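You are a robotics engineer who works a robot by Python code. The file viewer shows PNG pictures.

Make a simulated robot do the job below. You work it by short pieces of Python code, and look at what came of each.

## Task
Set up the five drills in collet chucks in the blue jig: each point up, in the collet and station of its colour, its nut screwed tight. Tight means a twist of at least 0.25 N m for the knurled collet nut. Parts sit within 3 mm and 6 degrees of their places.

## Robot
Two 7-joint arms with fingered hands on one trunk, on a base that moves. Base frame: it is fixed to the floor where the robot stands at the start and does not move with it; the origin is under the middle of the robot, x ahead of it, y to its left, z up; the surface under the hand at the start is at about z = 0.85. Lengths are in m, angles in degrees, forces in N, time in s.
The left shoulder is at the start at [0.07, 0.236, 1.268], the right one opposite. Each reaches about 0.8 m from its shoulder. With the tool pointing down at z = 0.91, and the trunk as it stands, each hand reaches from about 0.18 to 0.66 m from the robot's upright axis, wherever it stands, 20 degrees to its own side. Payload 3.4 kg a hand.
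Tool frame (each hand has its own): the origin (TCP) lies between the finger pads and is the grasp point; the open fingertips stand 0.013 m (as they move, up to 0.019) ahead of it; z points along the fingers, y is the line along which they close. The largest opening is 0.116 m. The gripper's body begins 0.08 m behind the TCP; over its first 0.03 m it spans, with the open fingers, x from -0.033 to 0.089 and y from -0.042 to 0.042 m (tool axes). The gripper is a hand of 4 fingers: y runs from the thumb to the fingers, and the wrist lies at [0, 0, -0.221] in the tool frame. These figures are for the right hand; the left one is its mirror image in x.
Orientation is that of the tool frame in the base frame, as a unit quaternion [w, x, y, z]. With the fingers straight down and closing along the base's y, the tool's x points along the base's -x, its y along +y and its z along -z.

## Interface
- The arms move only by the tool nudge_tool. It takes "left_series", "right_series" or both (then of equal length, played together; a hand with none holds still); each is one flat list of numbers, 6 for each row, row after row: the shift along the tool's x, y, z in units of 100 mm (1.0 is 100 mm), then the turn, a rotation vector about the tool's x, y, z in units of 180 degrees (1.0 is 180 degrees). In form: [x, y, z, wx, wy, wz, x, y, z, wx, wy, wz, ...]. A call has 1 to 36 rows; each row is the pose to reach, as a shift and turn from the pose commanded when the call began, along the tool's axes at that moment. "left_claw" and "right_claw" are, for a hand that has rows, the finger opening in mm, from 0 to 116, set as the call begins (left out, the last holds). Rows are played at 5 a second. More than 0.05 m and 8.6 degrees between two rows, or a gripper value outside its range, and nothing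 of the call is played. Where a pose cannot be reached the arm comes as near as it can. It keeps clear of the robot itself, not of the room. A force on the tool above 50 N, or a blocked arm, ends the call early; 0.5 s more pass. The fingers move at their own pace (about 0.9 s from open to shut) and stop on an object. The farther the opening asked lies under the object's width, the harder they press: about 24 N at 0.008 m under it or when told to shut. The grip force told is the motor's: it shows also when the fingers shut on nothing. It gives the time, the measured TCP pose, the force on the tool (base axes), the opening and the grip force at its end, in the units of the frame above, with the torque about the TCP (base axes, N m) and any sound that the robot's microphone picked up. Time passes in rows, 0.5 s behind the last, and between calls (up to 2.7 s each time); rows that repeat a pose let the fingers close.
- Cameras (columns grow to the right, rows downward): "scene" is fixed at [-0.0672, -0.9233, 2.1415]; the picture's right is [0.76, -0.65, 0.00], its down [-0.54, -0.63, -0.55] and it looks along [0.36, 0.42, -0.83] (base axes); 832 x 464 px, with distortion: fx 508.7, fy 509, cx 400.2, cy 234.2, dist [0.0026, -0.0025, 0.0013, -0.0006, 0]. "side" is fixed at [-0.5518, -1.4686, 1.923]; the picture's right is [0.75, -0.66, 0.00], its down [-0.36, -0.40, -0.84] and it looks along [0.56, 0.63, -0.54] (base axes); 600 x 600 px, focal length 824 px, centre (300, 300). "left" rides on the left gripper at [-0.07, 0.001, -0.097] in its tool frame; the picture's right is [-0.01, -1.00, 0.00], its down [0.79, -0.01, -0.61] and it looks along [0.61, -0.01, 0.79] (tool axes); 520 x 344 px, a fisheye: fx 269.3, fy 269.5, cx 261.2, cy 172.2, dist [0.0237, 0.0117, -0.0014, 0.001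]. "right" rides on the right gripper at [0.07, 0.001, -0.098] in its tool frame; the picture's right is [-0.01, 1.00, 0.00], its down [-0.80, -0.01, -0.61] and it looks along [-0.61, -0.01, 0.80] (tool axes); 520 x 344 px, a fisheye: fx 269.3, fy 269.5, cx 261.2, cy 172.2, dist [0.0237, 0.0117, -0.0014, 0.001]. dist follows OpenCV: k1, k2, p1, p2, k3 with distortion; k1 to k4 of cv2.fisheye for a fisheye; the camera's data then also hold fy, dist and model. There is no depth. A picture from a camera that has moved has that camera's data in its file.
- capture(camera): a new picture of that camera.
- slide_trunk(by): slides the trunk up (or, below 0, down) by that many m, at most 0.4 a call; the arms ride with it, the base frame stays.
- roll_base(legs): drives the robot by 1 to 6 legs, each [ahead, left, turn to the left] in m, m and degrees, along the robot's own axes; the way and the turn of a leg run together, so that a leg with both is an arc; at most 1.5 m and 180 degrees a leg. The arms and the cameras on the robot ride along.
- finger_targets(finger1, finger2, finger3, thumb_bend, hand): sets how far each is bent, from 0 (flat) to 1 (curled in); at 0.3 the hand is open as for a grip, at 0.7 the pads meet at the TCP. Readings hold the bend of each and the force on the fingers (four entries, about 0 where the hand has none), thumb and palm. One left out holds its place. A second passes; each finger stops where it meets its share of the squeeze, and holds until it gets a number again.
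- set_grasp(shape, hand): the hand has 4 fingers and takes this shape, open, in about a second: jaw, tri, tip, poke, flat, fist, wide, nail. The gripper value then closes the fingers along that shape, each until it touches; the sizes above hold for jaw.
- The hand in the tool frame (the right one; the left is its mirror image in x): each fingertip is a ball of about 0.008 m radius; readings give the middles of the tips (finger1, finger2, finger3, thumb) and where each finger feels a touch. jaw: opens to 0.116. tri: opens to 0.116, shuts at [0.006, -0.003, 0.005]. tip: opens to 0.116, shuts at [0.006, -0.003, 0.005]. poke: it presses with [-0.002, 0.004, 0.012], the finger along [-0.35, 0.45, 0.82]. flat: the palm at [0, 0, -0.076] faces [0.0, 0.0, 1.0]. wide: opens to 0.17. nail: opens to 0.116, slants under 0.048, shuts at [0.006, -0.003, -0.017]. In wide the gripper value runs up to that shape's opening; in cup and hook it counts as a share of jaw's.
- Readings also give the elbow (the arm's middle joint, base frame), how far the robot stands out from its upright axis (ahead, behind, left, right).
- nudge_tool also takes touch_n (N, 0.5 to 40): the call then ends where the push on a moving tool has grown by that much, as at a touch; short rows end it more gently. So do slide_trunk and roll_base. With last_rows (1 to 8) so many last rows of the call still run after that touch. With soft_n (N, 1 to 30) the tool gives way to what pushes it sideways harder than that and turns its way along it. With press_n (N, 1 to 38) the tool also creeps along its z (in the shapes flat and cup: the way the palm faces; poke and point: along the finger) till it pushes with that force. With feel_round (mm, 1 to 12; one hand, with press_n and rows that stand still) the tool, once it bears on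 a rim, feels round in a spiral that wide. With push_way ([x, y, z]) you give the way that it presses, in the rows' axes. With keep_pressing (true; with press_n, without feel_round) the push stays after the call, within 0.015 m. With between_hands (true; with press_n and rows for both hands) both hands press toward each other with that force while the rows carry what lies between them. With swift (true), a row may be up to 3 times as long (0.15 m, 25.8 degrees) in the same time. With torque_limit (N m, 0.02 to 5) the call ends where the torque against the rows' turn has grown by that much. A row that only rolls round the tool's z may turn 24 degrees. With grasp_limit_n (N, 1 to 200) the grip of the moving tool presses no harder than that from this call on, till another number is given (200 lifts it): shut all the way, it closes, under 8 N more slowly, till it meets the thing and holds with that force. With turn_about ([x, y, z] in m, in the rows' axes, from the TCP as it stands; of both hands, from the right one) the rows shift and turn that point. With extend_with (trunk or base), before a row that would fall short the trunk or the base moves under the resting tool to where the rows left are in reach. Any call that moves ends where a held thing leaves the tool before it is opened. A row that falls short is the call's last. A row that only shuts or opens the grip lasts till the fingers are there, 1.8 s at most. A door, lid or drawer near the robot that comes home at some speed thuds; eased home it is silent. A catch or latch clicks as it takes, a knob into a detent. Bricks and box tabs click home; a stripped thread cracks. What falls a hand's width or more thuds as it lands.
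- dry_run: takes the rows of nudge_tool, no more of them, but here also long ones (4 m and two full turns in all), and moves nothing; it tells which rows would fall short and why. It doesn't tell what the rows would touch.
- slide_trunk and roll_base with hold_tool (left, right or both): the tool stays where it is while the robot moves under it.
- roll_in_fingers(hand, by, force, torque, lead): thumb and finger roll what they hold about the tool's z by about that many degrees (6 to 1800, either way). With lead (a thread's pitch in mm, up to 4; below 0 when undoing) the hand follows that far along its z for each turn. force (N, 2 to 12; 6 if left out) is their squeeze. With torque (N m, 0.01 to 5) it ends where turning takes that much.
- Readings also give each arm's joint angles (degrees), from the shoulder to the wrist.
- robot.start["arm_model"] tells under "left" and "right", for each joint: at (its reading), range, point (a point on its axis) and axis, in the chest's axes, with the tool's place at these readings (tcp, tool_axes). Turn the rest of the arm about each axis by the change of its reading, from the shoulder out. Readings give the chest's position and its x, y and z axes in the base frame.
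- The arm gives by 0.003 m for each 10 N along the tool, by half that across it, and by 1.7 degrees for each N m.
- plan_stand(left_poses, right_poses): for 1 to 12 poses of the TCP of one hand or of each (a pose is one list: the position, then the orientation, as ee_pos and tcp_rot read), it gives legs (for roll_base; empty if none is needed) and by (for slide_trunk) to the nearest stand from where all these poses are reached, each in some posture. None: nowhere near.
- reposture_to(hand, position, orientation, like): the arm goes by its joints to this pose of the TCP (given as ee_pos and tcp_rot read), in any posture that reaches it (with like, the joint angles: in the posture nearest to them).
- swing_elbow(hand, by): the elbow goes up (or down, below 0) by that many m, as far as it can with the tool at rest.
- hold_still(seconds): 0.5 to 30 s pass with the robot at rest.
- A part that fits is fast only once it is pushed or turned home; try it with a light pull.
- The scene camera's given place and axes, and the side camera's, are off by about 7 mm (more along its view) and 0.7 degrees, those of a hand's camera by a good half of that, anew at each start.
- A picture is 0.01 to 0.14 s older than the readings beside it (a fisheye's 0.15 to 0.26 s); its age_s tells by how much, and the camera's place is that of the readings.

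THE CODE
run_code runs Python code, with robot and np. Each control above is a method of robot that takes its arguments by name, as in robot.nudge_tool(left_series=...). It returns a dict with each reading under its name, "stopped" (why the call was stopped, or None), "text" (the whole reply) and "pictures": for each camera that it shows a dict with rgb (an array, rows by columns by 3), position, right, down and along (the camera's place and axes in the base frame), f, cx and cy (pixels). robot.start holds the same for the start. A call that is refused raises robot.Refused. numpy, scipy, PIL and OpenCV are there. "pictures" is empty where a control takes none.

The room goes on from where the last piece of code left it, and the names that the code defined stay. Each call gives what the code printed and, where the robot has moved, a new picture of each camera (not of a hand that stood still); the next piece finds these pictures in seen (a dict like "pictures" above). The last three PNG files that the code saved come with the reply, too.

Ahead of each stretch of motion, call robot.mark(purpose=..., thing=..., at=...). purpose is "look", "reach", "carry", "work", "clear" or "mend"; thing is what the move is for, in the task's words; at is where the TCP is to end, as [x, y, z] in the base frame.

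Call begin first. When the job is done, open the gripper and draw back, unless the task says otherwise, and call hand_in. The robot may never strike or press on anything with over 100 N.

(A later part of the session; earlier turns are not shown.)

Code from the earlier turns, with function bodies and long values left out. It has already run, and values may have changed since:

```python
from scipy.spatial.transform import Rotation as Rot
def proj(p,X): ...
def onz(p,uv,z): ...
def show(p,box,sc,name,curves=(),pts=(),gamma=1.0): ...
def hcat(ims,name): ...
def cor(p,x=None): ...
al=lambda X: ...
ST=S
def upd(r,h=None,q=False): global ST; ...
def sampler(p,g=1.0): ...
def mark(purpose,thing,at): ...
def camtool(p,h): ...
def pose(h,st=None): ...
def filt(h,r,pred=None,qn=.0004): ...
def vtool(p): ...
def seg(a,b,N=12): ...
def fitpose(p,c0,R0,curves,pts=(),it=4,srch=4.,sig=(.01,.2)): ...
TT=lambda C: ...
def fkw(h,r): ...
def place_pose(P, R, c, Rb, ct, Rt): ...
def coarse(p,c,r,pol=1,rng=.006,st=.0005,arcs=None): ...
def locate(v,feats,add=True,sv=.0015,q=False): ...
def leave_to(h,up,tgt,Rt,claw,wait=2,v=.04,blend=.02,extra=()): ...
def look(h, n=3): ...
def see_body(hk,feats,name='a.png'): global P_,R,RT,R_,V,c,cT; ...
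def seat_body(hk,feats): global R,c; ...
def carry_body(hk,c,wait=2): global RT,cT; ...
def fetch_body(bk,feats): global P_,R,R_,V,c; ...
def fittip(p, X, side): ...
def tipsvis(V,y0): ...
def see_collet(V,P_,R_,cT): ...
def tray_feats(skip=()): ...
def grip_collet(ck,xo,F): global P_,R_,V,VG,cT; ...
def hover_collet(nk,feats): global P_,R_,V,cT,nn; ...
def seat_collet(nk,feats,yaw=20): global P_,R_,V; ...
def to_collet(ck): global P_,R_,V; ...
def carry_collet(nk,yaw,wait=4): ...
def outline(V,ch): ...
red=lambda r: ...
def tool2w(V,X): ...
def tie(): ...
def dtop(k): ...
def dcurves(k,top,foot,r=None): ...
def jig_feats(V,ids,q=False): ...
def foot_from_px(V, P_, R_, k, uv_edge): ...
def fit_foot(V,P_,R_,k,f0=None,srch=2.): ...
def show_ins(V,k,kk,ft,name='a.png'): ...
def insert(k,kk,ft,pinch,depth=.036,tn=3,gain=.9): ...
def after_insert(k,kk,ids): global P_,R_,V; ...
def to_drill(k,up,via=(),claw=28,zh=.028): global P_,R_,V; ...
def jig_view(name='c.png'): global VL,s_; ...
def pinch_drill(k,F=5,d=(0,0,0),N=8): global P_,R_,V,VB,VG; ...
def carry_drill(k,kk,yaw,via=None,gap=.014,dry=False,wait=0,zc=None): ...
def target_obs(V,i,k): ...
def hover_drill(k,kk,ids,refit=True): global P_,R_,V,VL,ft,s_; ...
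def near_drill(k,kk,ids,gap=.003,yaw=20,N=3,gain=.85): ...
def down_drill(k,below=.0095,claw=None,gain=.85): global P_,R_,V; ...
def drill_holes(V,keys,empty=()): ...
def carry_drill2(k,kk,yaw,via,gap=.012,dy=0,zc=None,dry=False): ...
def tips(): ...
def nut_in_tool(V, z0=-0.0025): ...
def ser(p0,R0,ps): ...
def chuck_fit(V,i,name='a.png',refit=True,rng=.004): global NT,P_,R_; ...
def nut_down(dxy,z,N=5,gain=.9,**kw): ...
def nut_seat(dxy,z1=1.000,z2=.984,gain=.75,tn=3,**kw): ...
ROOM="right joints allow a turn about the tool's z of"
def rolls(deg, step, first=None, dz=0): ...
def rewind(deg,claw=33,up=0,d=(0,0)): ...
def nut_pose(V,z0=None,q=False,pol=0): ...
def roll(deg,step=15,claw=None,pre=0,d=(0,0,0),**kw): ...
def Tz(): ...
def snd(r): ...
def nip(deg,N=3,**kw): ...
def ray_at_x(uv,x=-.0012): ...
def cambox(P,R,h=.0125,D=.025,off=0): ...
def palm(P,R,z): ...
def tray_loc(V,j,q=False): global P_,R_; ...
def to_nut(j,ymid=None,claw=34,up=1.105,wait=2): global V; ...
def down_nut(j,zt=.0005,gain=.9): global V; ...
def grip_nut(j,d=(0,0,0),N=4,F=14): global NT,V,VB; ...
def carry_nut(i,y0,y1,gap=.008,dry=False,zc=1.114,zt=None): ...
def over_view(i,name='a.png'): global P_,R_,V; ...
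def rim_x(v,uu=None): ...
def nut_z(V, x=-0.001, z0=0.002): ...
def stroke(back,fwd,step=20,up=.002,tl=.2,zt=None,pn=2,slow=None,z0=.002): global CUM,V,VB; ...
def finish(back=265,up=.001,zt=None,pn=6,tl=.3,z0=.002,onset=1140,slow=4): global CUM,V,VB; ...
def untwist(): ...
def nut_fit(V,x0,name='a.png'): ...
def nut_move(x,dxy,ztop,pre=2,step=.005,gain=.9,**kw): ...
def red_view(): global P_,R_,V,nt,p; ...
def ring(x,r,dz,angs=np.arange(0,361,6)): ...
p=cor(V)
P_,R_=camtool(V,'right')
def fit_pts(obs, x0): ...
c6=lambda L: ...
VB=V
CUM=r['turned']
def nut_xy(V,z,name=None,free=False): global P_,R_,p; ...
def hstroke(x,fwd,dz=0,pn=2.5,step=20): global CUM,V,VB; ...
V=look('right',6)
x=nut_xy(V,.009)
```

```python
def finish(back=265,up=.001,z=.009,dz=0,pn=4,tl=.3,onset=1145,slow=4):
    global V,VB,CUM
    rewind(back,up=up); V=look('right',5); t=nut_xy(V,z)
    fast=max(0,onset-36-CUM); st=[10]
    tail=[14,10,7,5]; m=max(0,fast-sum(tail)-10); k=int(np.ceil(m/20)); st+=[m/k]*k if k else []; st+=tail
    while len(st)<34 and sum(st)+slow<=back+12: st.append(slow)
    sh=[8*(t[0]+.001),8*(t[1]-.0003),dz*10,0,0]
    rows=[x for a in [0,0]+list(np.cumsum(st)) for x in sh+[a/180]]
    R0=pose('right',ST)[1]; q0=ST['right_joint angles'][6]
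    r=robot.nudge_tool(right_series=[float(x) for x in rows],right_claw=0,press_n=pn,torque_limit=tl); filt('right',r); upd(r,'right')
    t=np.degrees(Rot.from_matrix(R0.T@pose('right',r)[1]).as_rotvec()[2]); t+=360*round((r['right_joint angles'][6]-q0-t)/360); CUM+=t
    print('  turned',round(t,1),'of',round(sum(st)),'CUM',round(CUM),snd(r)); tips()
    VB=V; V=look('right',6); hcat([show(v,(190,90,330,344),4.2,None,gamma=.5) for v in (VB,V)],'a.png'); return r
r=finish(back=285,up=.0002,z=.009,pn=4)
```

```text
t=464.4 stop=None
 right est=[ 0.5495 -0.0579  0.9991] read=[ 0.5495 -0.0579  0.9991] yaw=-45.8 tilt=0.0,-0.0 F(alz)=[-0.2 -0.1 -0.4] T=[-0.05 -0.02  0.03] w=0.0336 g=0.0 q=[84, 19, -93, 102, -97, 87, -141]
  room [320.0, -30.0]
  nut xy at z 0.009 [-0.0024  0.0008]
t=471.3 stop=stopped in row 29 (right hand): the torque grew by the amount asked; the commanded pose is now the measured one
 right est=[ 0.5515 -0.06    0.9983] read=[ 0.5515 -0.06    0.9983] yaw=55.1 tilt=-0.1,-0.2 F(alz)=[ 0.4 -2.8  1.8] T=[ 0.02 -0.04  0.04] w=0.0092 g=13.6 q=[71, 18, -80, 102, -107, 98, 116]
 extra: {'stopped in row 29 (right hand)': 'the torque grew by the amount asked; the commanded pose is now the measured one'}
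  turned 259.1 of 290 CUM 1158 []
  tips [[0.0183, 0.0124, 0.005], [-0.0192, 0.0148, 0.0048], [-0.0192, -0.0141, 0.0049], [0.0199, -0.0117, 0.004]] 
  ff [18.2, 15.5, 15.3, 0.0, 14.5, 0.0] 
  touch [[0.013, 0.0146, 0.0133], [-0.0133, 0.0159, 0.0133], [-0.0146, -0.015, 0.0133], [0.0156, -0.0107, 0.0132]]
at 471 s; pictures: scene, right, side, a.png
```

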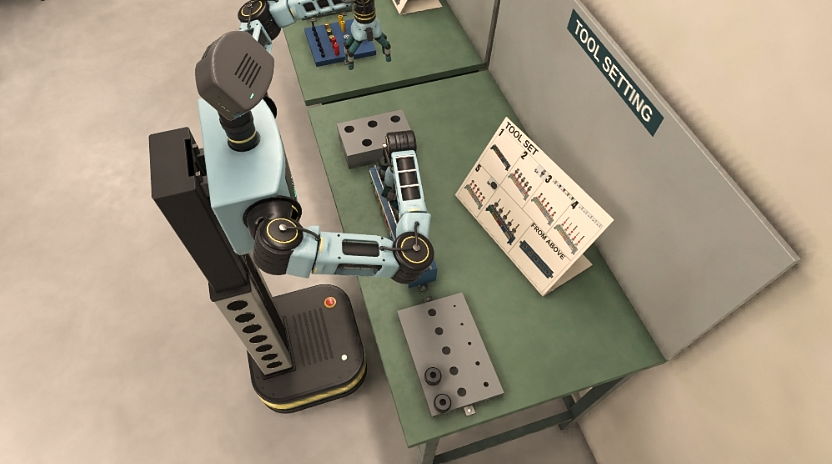

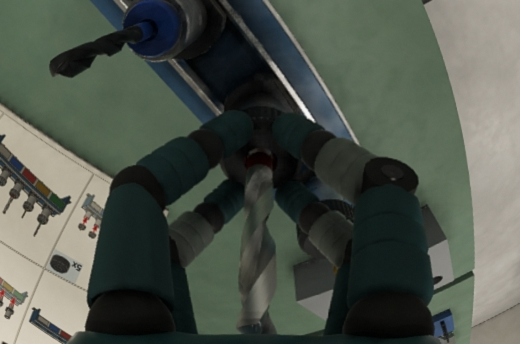

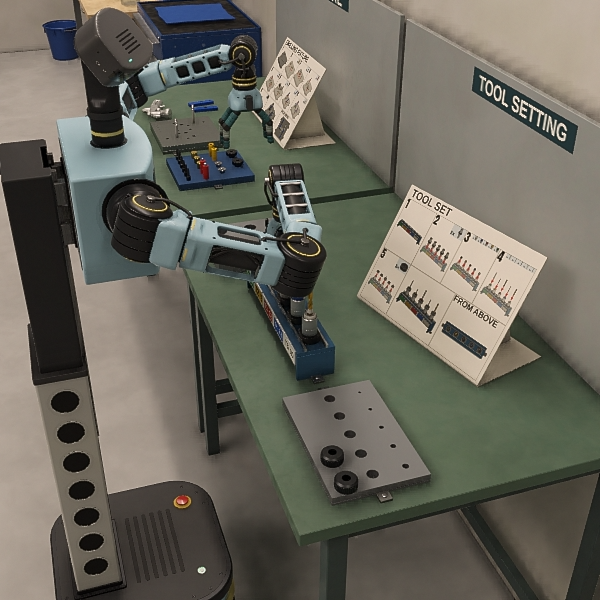

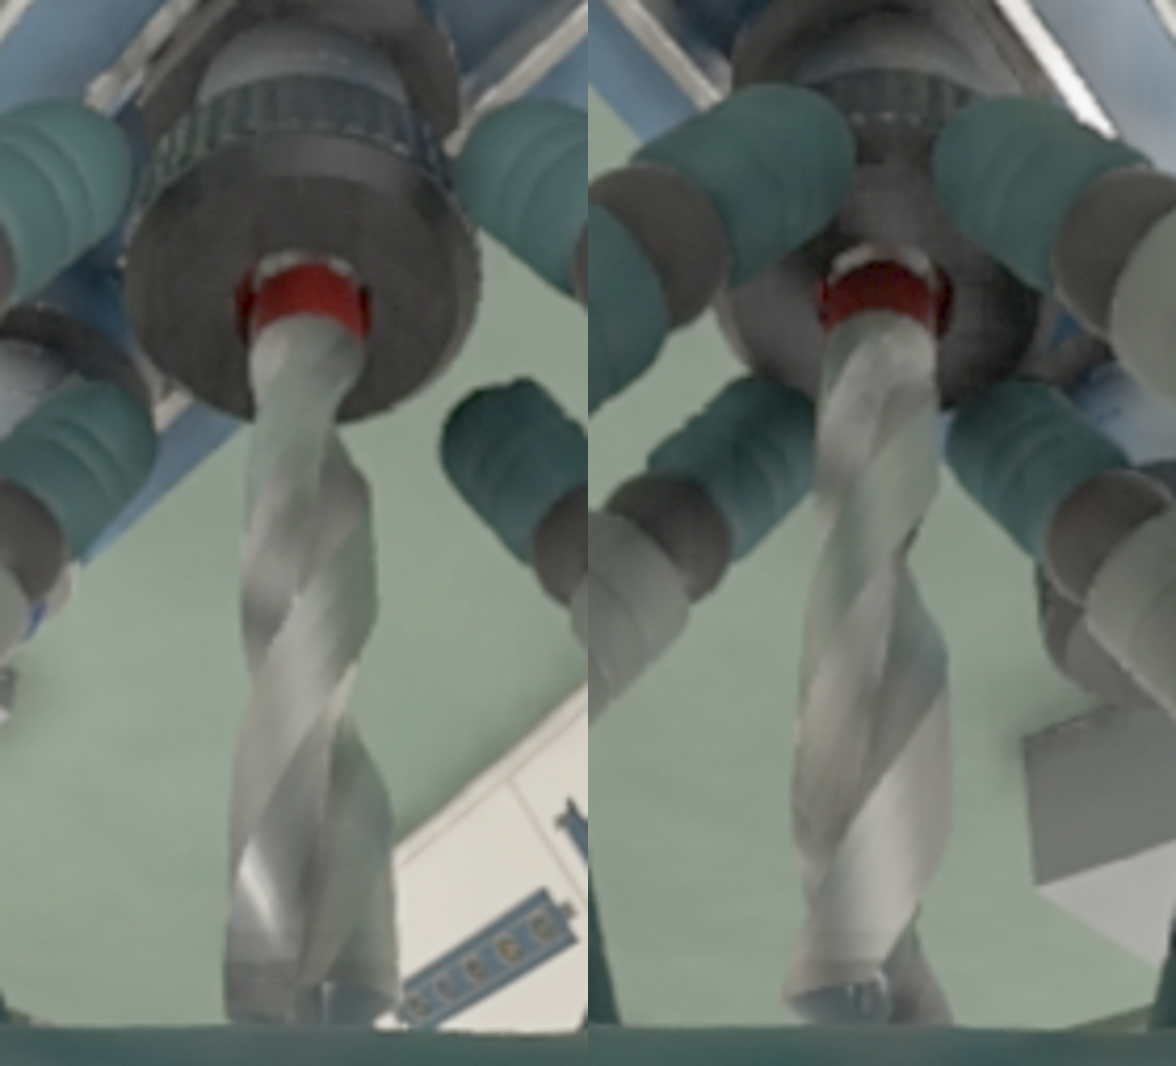

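```python
T=nip(6,N=3,torque_limit=.5); tips()
```

```text
+6.0 t 472.3 q7 120.9 T 0.44 stop None F [-1.3, -3.0, 1.6] ff [22.8, 11.6, 22.1, 0.0, 13.2, 0.1] []
  tips [[0.0183, 0.0124, 0.005], [-0.0192, 0.0148, 0.0048], [-0.0192, -0.0141, 0.0049], [0.0199, -0.0117, 0.004]] 
  ff [22.8, 11.6, 22.1, 0.0, 13.2, 0.1] 
  touch [[0.0141, 0.0151, 0.0138], [-0.0141, 0.0151, 0.0134], [-0.0142, -0.015, 0.0132], [0.016, -0.0108, 0.0132]]
at 472 s; pictures: scene, right, side
```

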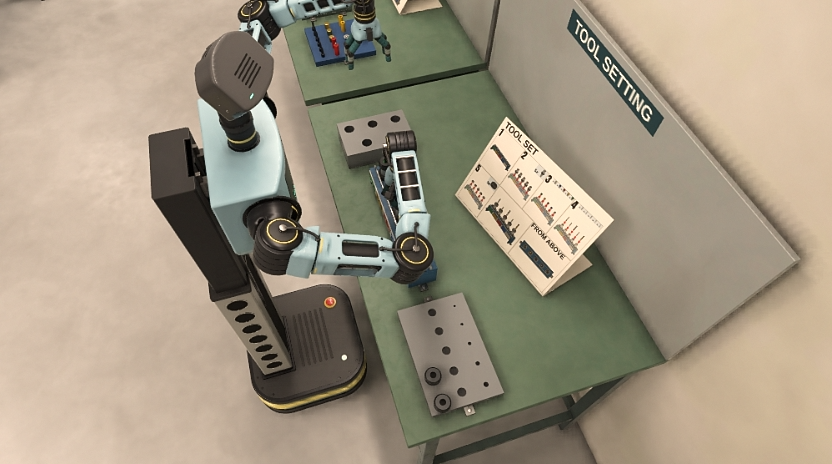

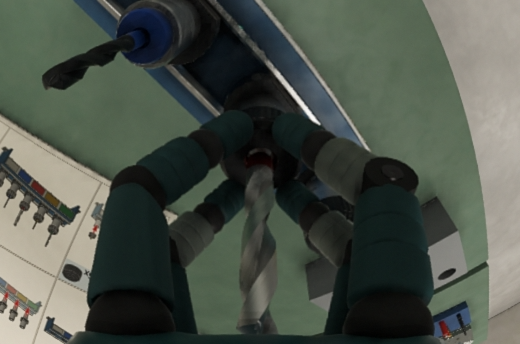

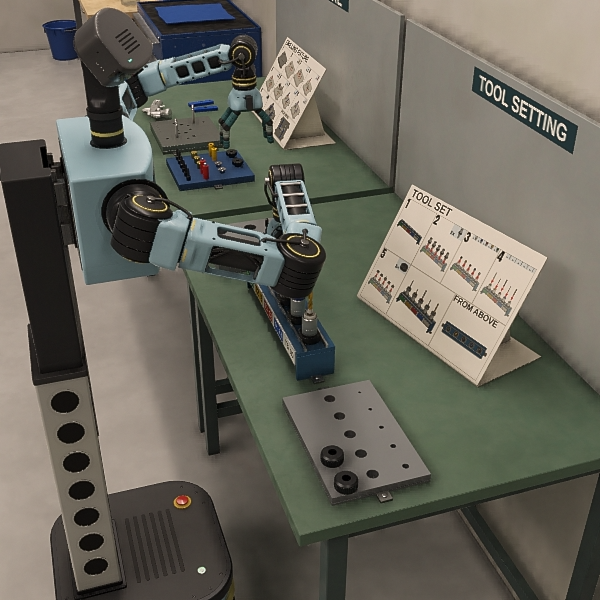

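```python
NT=np.array([-.0010,.0004,-.002])
untwist(); to_nut(4,wait=1,up=1.118)
down_nut(4,zt=-.0025)
nut_pose(V,z0=-.002)
```

```text
22 rows: every row is in reach
t=478.5 stop=None
 right est=[ 0.4893 -0.526   0.927 ] read=[ 0.4897 -0.5262  0.927 ] yaw=90.0 tilt=-0.1,0.1 F(alz)=[ 0.1  0.9 -0.7] T=[-0.03  0.03  0.  ] w=0.0352 g=0.1 q=[60, 97, -85, 111, -96, 65, 15]
  nut4 [0.3 0.4 0. ] 0.008 0.1 60 True
  e5 [ 0.5 -0.1  0. ] 0.0112 0.1 60 True
  dbr [-0.   0.3  0. ] 0.0064 0.0 60 True
  nut in tool [-0.0008  0.0007  0.0389]
t=479.9 stop=None
 right est=[ 0.4896 -0.5267  0.8863] read=[ 0.4905 -0.5269  0.8858] yaw=90.0 tilt=-0.1,0.1 F(alz)=[-0.9  0.4  0.3] T=[0.02 0.04 0.02] w=0.0352 g=0.1 q=[57, 93, -88, 106, -98, 59, 16]
  nut4 [-0.6 -1.2  0. ] 0.008 0.1 60 True
  e5 [-1.2 -0.7  0. ] 0.0111 0.1 60 True
  dbr [-1.7 -0.7  0. ] 0.0063 0.09 60 True
  nut in tool [-0.0004  0.0003 -0.0019]
  nut top in tool [-0.0001  0.0003 -0.0024] base z 0.8887 0.2 58
at 480 s; pictures: scene, right, side
```

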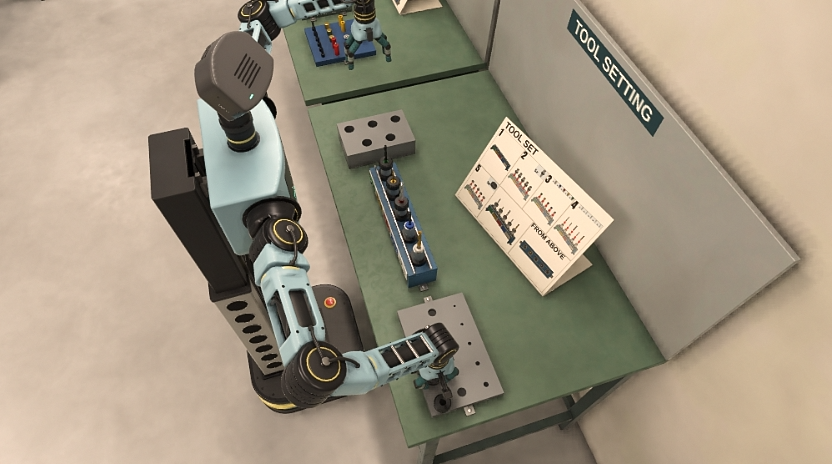

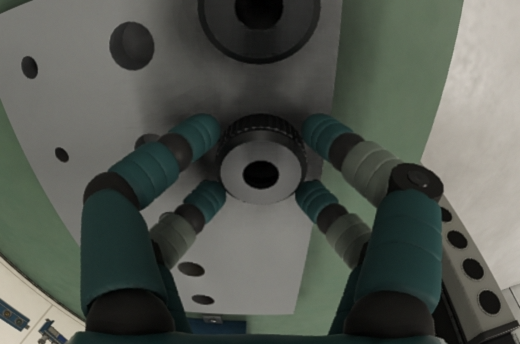

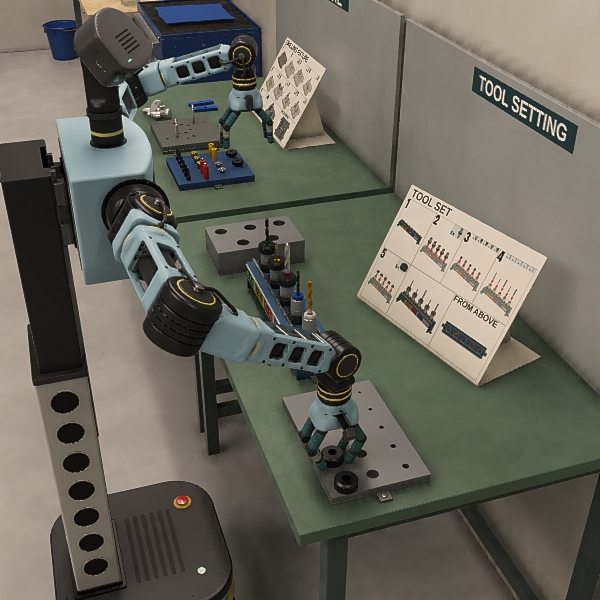

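```python
t=grip_nut(4,d=(.0003,0,0)); z,_=nut_z(V,z0=-.002); print(z)
ff=ST['right_finger forces']; tz=[x[2] for x in ST['right_touch'] if x]
if len(tz)==4 and max(tz)<.007 and min(ff[:3]+ff[4:5])>4:
    NT=np.array([-.001,t[1],z])
    r=carry_nut(4,90,310,dry=True,gap=.010)
    if 'every row' in r['text']:
        carry_nut(4,90,310,gap=.010)
        V=look('right',6); ca,cb,cc,nt=chuck_fit(V,4)
```

```text
t=481.6 stop=None
 right est=[ 0.4894 -0.5266  0.8866] read=[ 0.4903 -0.5271  0.8856] yaw=90.0 tilt=-0.2,0.1 F(alz)m=[-0.1 -0.2 -0. ] T=[-0.03  0.01  0.01] w=0.0228 g=14.2 q=[57, 93, -88, 106, -98, 59, 16]
  tips [[0.0192, 0.0177, 0.0039], [-0.0193, 0.0163, 0.0044], [-0.0186, -0.0176, 0.0038], [0.0192, -0.0169, 0.0028]] 
  ff [11.5, 12.8, 11.6, 0.0, 12.4, 0.0] 
  touch [[0.0152, 0.0144, 0.0037], [-0.0146, 0.0136, 0.0045], [-0.0139, -0.0141, 0.0038], [0.0152, -0.0135, 0.0029]]
  nut top in tool [-0.0004  0.0001 -0.0045] base z 0.8908 0.1 59
-0.003778330141270908
33 rows: every row is in reach
t=489.1 stop=None
 right est=[ 0.5513 -0.1382  1.0689] read=[ 0.5529 -0.1386  1.0681] yaw=-50.0 tilt=0.1,-0.0 F(alz)=[-0.5 -0.4 -1.4] T=[-0.03 -0.01 -0.01] w=0.0222 g=14.0 q=[82, 34, -79, 113, -93, 98, -143]
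  tips [[0.019, 0.017, 0.0049], [-0.0193, 0.0163, 0.0044], [-0.0185, -0.016, 0.0039], [0.0193, -0.0168, 0.0043]] 
  ff [13.7, 13.0, 14.3, 0.0, 12.2, 0.1] 
  touch [[0.0148, 0.0135, 0.004], [-0.0149, 0.0138, 0.0035], [-0.0144, -0.0137, 0.0037], [0.0162, -0.0128, 0.0042]]
  hole in tool [-0.0004 -0.0001 -0.0038] 0.18 32
   rim  chuck-nut in tool mm [ 2.8  0.5 94.2] 0.31 21  vs map [-0.4  2.3]
   head chuck-nut in tool mm [ 1.8 -0.9 87.6] 0.18 22  vs map [-0.8  0.6]
   bore chuck-nut in tool mm [ 0.7 -1.1 87.6] 0.18 24  vs map [-0.2 -0.4]
  map: chuck-nut in tool [ 0.8 -0.7 87.6]
at 489 s; pictures: scene, right, side, a.png
```

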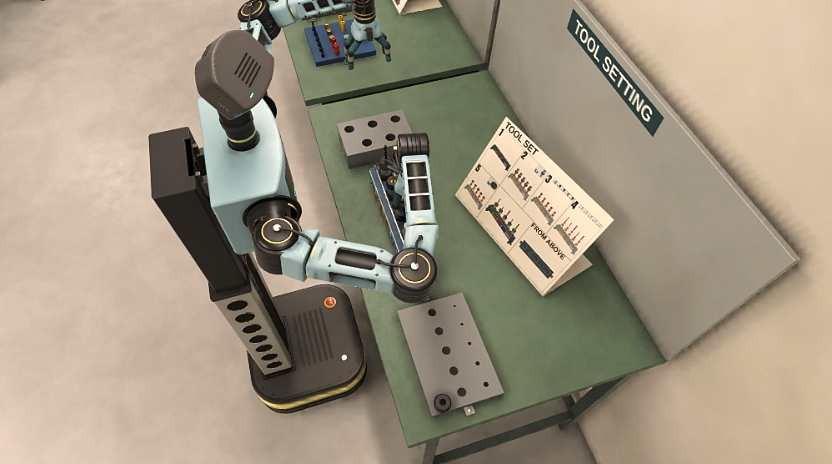

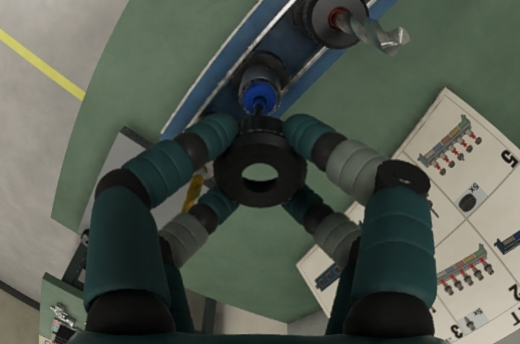

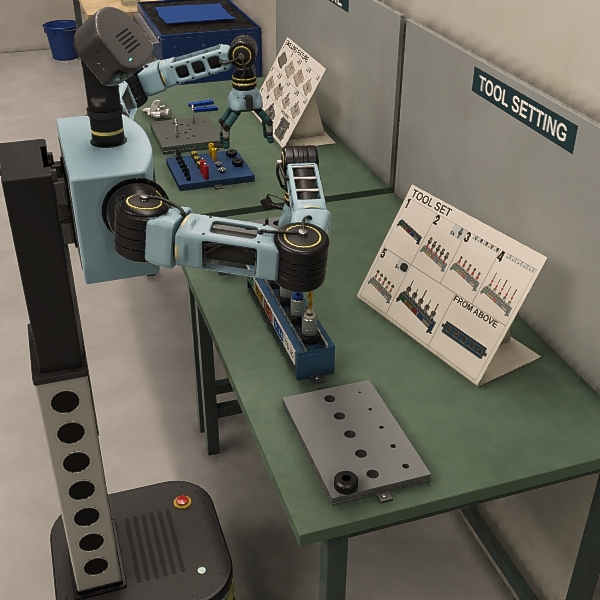

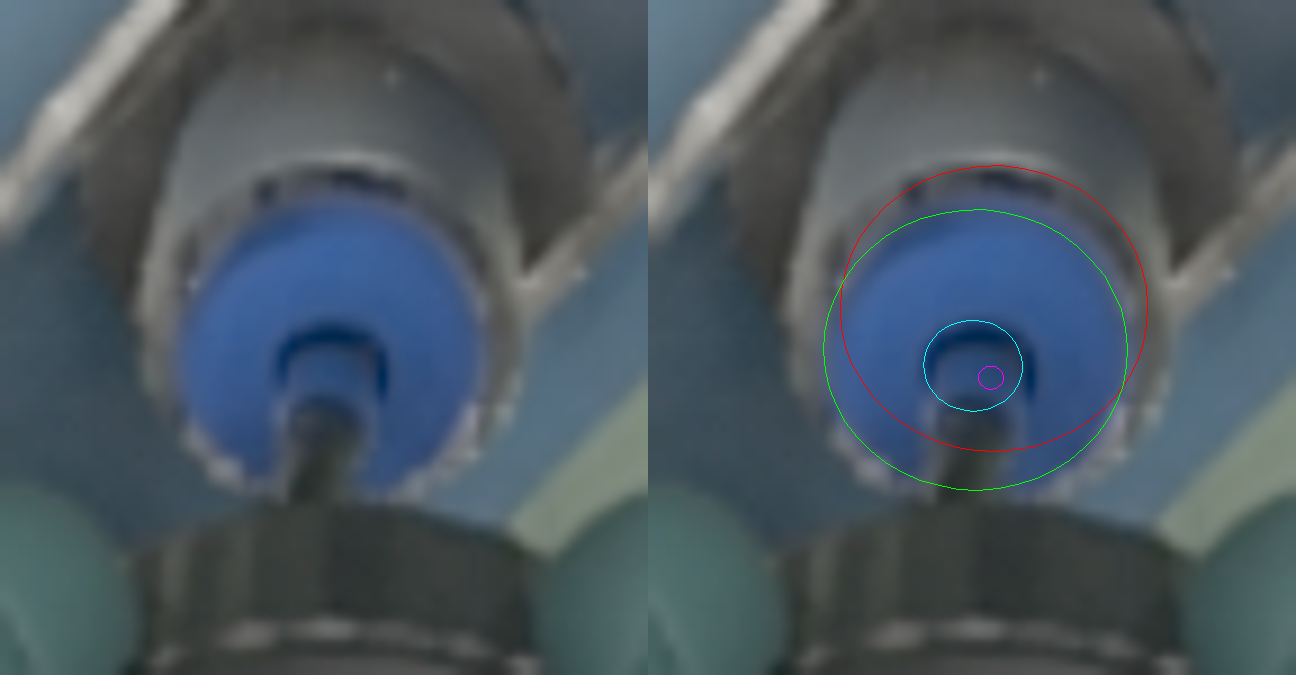

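```python
nut_down((.5,-.9),1.013,gain=.6)
over_view(4)
```

```text
t=490.5 stop=None
 right est=[ 0.5503 -0.1383  1.0126] read=[ 0.5493 -0.1381  1.0121] yaw=-49.8 tilt=-0.0,-0.1 F(alz)=[-0.6  0.6 -1.2] T=[ 0.    0.04 -0.01] w=0.0222 g=14.0 q=[77, 35, -84, 113, -100, 93, -143]
  map: chuck-nut in tool [ 0.4  0.6 31.5]
at 491 s; pictures: scene, right, side, a.png
```

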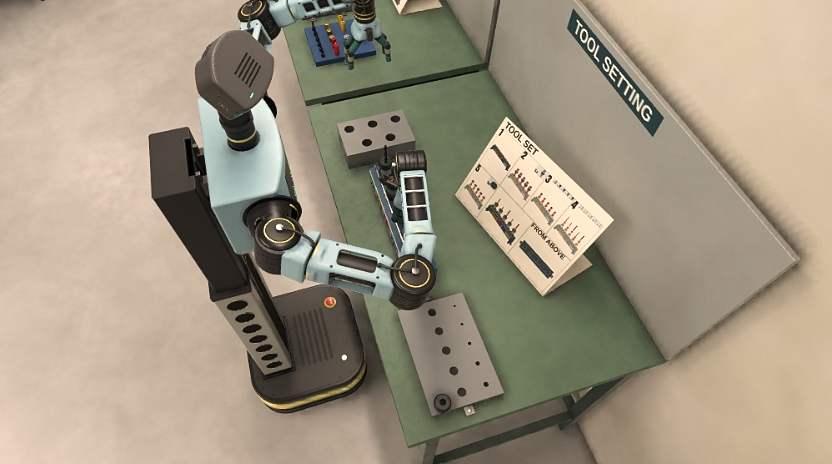

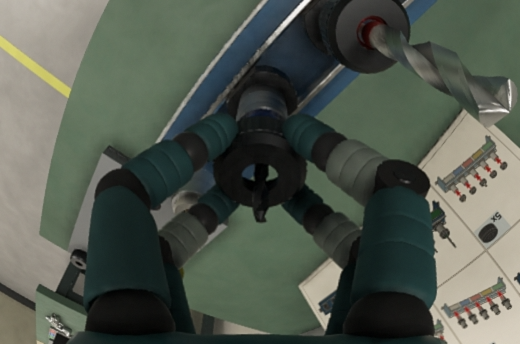

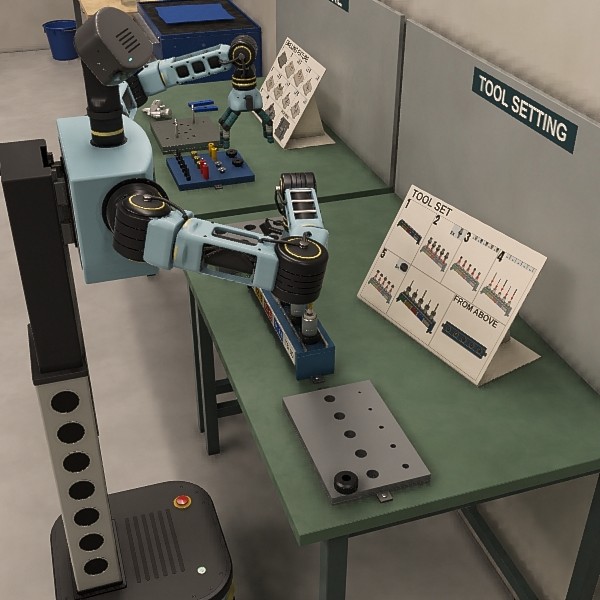

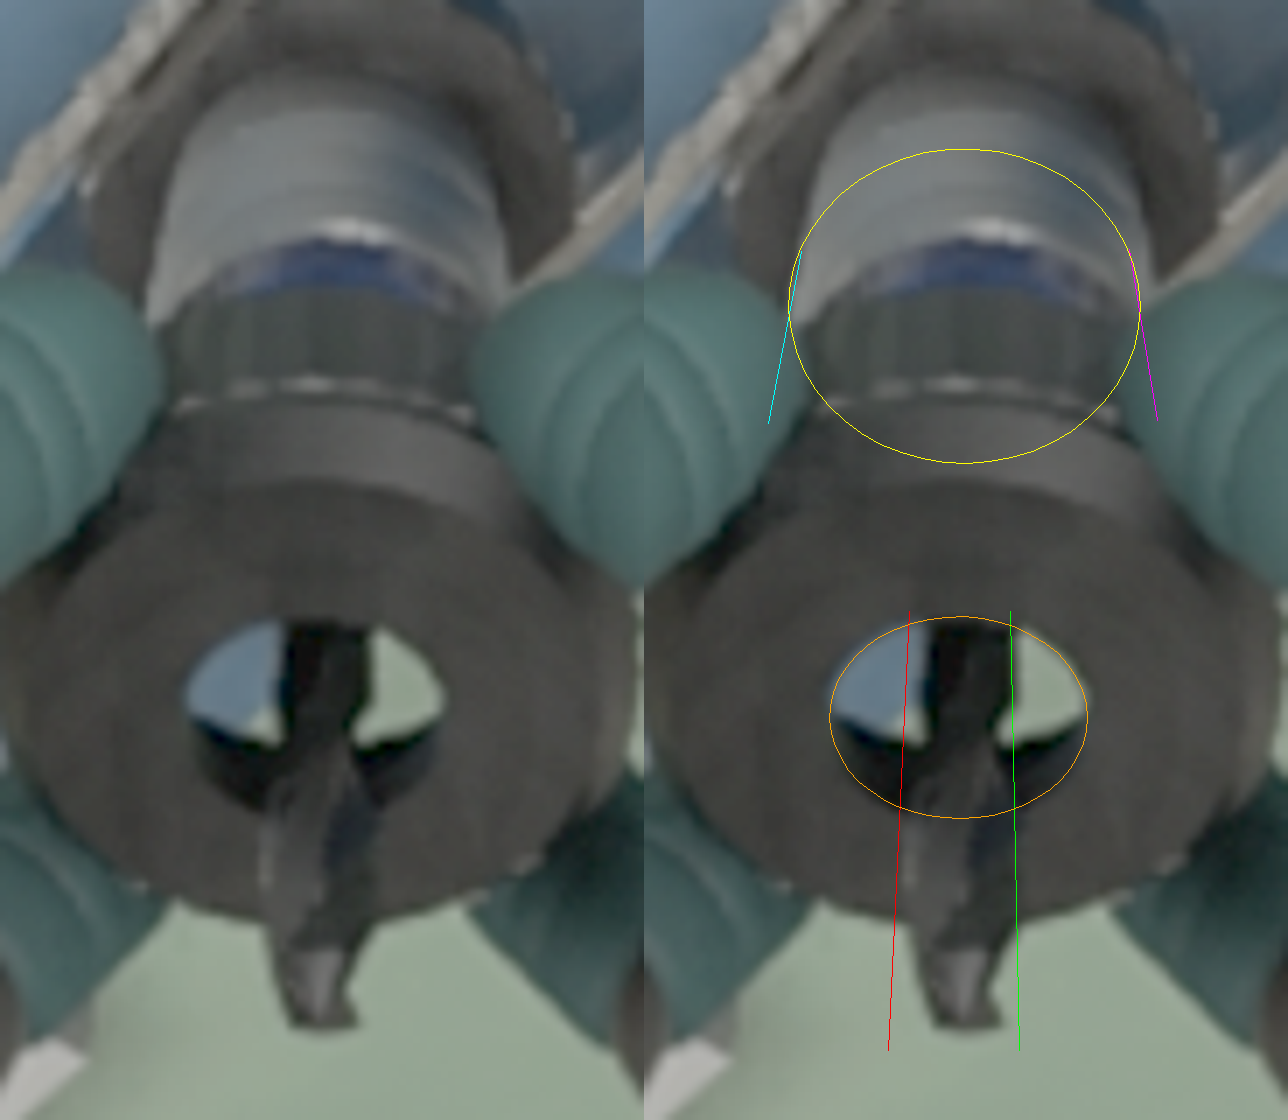

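```python
dx=rim_x(75+240/7); print('dx',dx)
r=nut_seat((np.clip(dx,-1.5,1.5),.7),z1=1.001,z2=.984)
V=look('right',6); print(nut_z(V,z0=-.003), pose('right')[0][2]-NT[2]); show(V,(170,60,350,300),4,'a.png',gamma=.55)
```

```text
dx 1.2245851598493367
t=492.9 stop=stopped in row 9 (right hand): the force on the tool changed by as much as was asked; the commanded pose now lies on the row's line, as far along as the tool got
 right est=[ 0.5522 -0.137   0.9912] read=[ 0.5522 -0.137   0.9912] yaw=-49.8 tilt=-0.1,-0.2 F(alz)=[ 0.6 -1.1 -1.5] T=[ 0.03  0.01 -0.02] w=0.0223 g=14.8 q=[76, 34, -86, 112, -103, 91, -143]
 extra: {'stopped in row 9 (right hand)': "the force on the tool changed by as much as was asked; the commanded pose now lies on the row's line, as far along as the tool got"}
  tips [[0.019, 0.017, 0.0049], [-0.0193, 0.0163, 0.0044], [-0.0185, -0.016, 0.0039], [0.0193, -0.0168, 0.0043]] 
  ff [14.2, 14.8, 15.5, 0.0, 13.2, 0.0] 
  touch [[0.0151, 0.0131, 0.0041], [-0.015, 0.0132, 0.0041], [-0.0152, -0.0142, 0.0044], [0.0156, -0.0141, 0.0028]]
(np.float64(-0.0031070307424077015), array([-0.0002, -0.0003, -0.0041])) 0.9956818670476083
at 493 s; pictures: scene, right, side, a.png
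```

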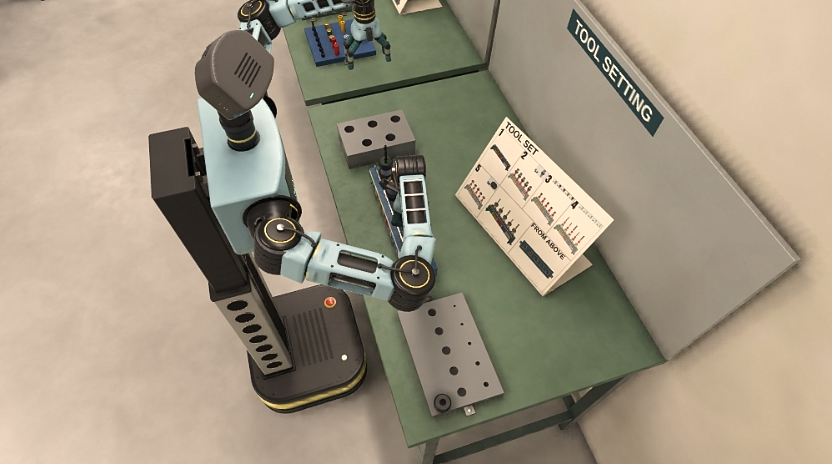

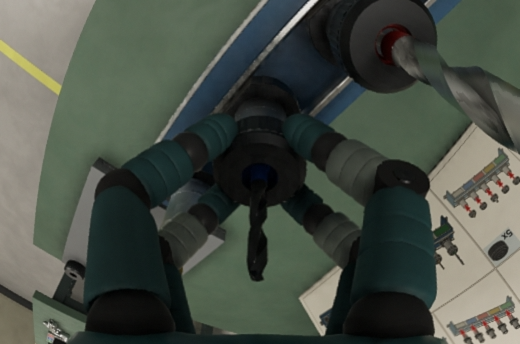

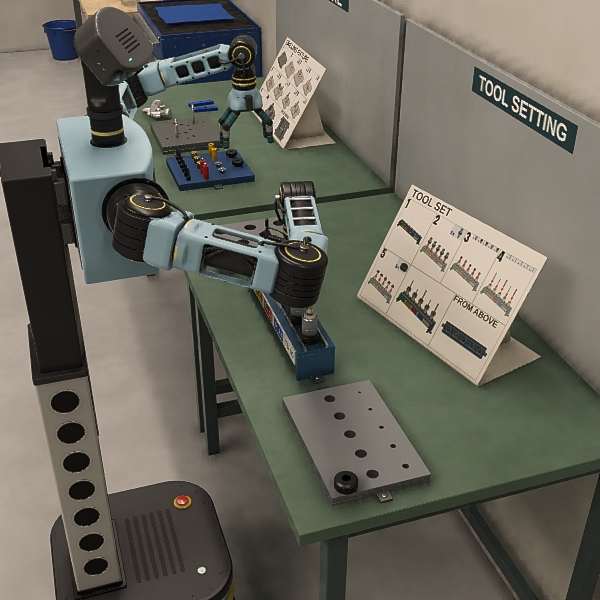

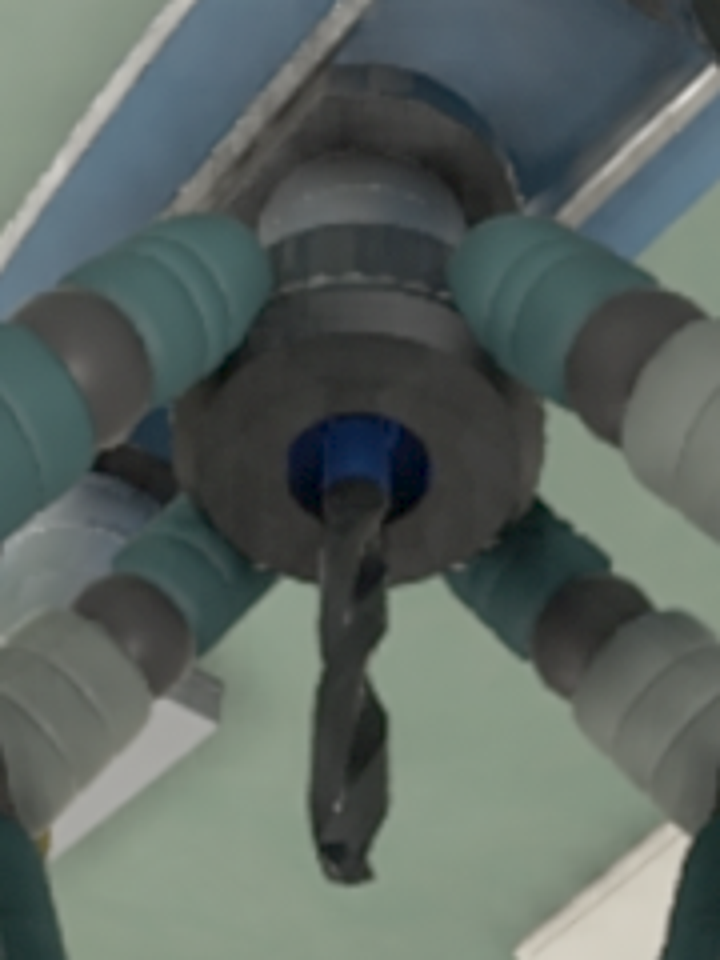

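```python
mark('work','screw the nut of the blue drill tight',pose('right')[0])
VB=V; print(ST[ROOM])
r=roll(290,17,pre=1,press_n=4,torque_limit=.2); CUM=r['turned']
V=look('right',6); print(nut_z(V,z0=-.003),'elbow',al(np.array(ST['right_elbow']))); hcat([show(v,(190,90,330,300),4.5,None,gamma=.55) for v in (VB,V)],'a.png')
```

```text
[320.0, -30.0]
t=497.7 stop=None
 right est=[ 0.5504 -0.1372  0.9872] read=[ 0.5504 -0.1372  0.9872] yaw=19.7 tilt=-0.2,-0.3 F(alz)=[ 2.2 -1.2  2.3] T=[ 0.01 -0.06  0.05] w=0.0232 g=14.0 q=[52, 29, -62, 112, -119, 108, 140]
  turned 290.5 dz -4.0 room [30.0, -320.0] []
  tips [[0.019, 0.017, 0.0049], [-0.0193, 0.0163, 0.0044], [-0.0185, -0.016, 0.0039], [0.019, -0.0169, 0.003]] 
  ff [15.2, 14.7, 17.6, 0.1, 15.1, 0.0] 
  touch [[0.0158, 0.0123, 0.0038], [-0.0147, 0.0131, 0.0049], [-0.0158, -0.0143, 0.0038], [0.016, -0.0135, 0.0024]]
(np.float64(-0.003989976925366415), array([-0.0004, -0.0004, -0.0048])) elbow [[ 0.4265 -0.403   1.1298]]
at 498 s; pictures: scene, right, side, a.png
```

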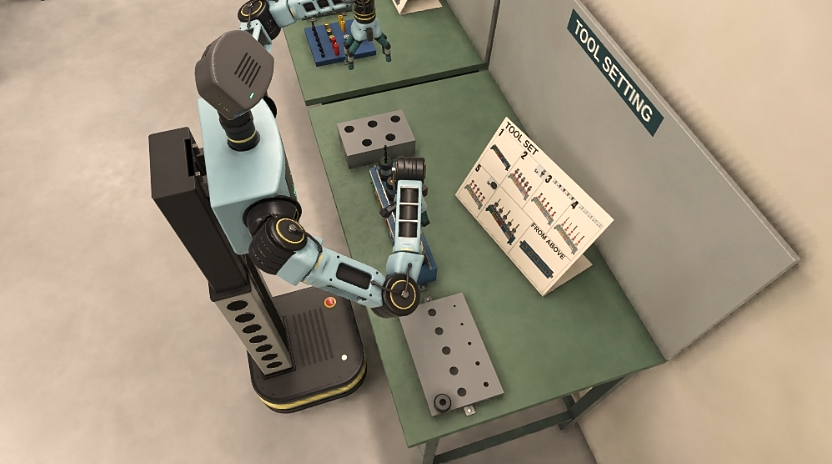

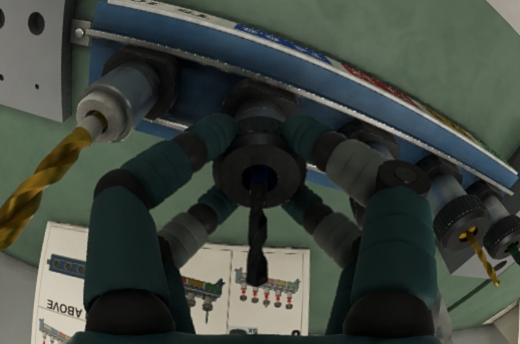

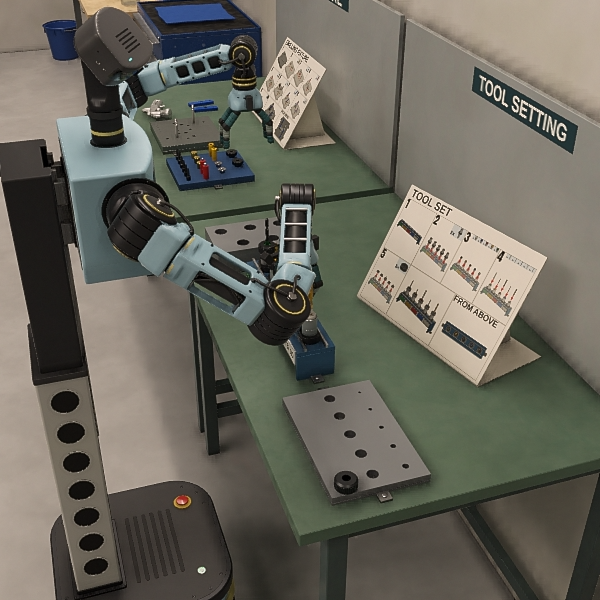

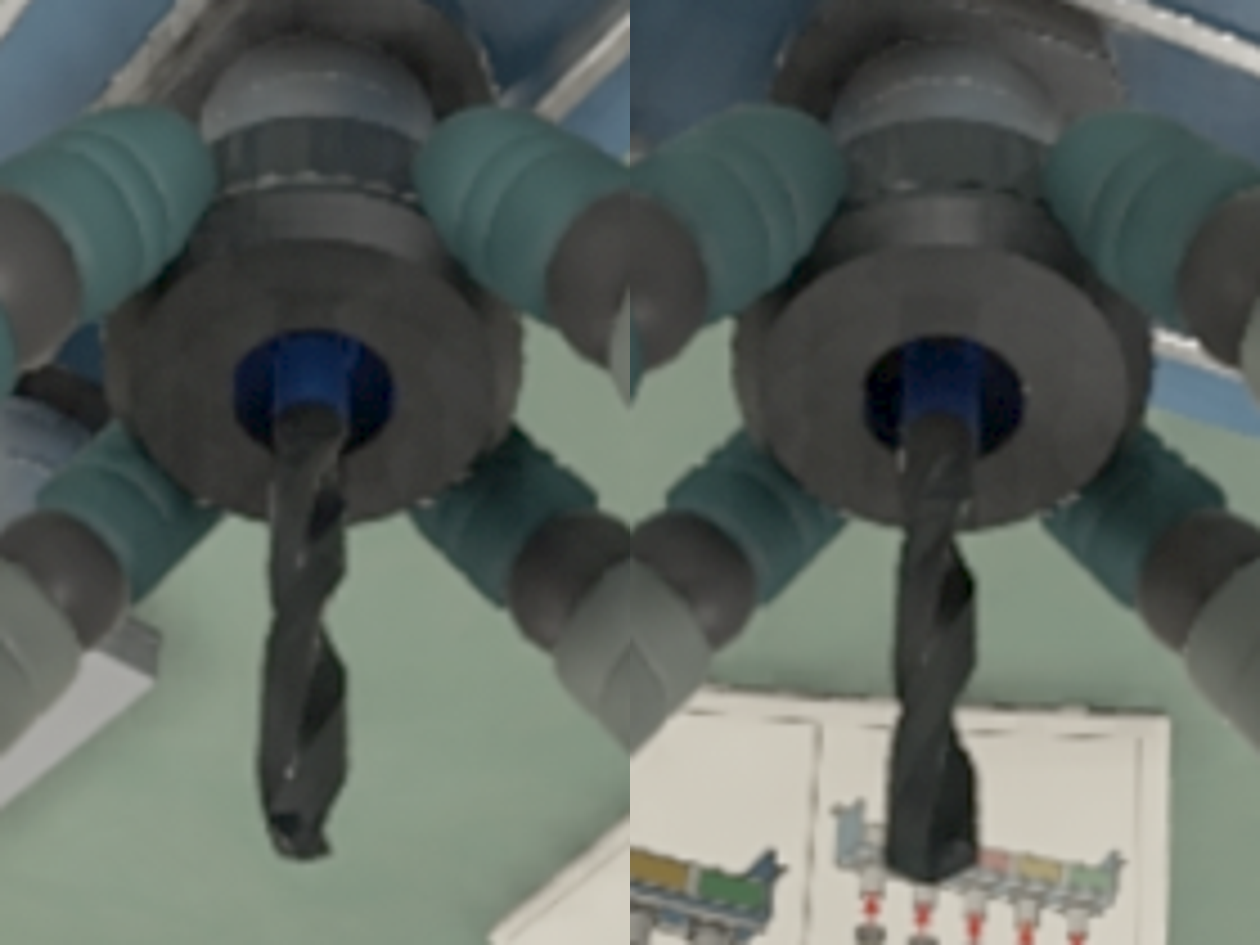

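```python
def tip_z(V,v,uu=260):
    p=cor(V); P_,R_=camtool(V,'right'); a=onz(p,np.array([[uu,v]],float),P_[2]+.03)[0]; A=R_.T@(a-P_); O=R_.T@(p['position']-P_); return (O+(A-O)*(-.001-O[0])/(A[0]-O[0]))[2]
print('tip in tool',tip_z(VB,90+862/4.5),tip_z(V,90+884/4.5))
V1=V
rewind(305,up=.0035); V=look('right',5); x=nut_xy(V,-.0012); hstroke(x,300,pn=2.5); V2=V; print(nut_z(V,z0=-.002))
rewind(300,up=.0012); V=look('right',5); x=nut_xy(V,-.0012); hstroke(x,300,pn=2.5); print(nut_z(V,z0=-.002))
hcat([show(v,(205,90,315,300),4.2,None,gamma=.5) for v in (V1,V2,V)],'a.png')
```

```text
tip in tool -0.05435722845914785 -0.05609405925950325
t=501.2 stop=None
 right est=[ 0.5494 -0.1371  0.9903] read=[ 0.5494 -0.1371  0.9903] yaw=-34.9 tilt=-0.2,-0.1 F(alz)=[ 1.1  0.2 -0.8] T=[0. 0. 0.] w=0.0317 g=0.1 q=[79, 35, -89, 112, -101, 88, -158]
  room [340.0, -10.0]
  nut xy at z -0.0012 [-0.0028  0.    ]
t=505.4 stop=None
 right est=[ 0.5505 -0.1392  0.9893] read=[ 0.5505 -0.1392  0.9893] yaw=24.5 tilt=0.1,-0.3 F(alz)=[ 0.2 -3.1  1.7] T=[-0.01 -0.02  0.04] w=0.0222 g=13.9 q=[57, 31, -67, 112, -115, 104, 137]
  turned 300.5 dz -1.0 room [40.0, -310.0] []
  tips [[0.0197, 0.0173, 0.0044], [-0.0183, 0.0188, 0.0022], [-0.0191, -0.0167, 0.0036], [0.0194, -0.0167, 0.0035]] 
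  ff [15.6, 10.8, 15.8, 0.0, 13.2, 0.0] 
  touch [[0.0149, 0.0137, 0.0037], [-0.015, 0.0153, 0.0037], [-0.0151, -0.0134, 0.0044], [0.015, -0.012, 0.0036]]
  CUM 591 elbow [[ 0.4304 -0.4122  1.145 ]]
(np.float64(-0.0027035168811585936), array([-0.001 ,  0.0007, -0.0027]))
t=508.9 stop=None
 right est=[ 0.5519 -0.138   0.9885] read=[ 0.5519 -0.138   0.9885] yaw=-34.8 tilt=0.2,0.0 F(alz)=[ 0.4 -0.   0. ] T=[-0.   -0.02  0.  ] w=0.0332 g=0.0 q=[80, 35, -90, 112, -100, 87, -158]
  room [340.0, -10.0]
  nut xy at z -0.0012 [-0.0016 -0.0004]
t=514.7 stop=None
 right est=[ 0.5521 -0.1367  0.9856] read=[ 0.5521 -0.1367  0.9856] yaw=24.8 tilt=0.1,-0.2 F(alz)=[-2.5 -0.1  0.5] T=[-0.01 -0.05  0.04] w=0.0225 g=14.3 q=[58, 31, -68, 112, -114, 103, 137]
  turned 300.5 dz -2.9 room [40.0, -310.0] []
  tips [[0.018, 0.0169, 0.0049], [-0.0189, 0.0167, 0.0038], [-0.0186, -0.0163, 0.0039], [0.0194, -0.0171, 0.0037]] 
  ff [13.5, 13.8, 12.9, 0.0, 14.5, 0.1] 
  touch [[0.0157, 0.0136, 0.004], [-0.0144, 0.0132, 0.0034], [-0.0148, -0.0134, 0.0037], [0.0145, -0.0138, 0.0044]]
  CUM 892 elbow [[ 0.4344 -0.4151  1.1521]]
(np.float64(-0.00275722426727891), array([-0.0005, -0.    , -0.0034]))
at 515 s; pictures: scene, right, side, a.png
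```

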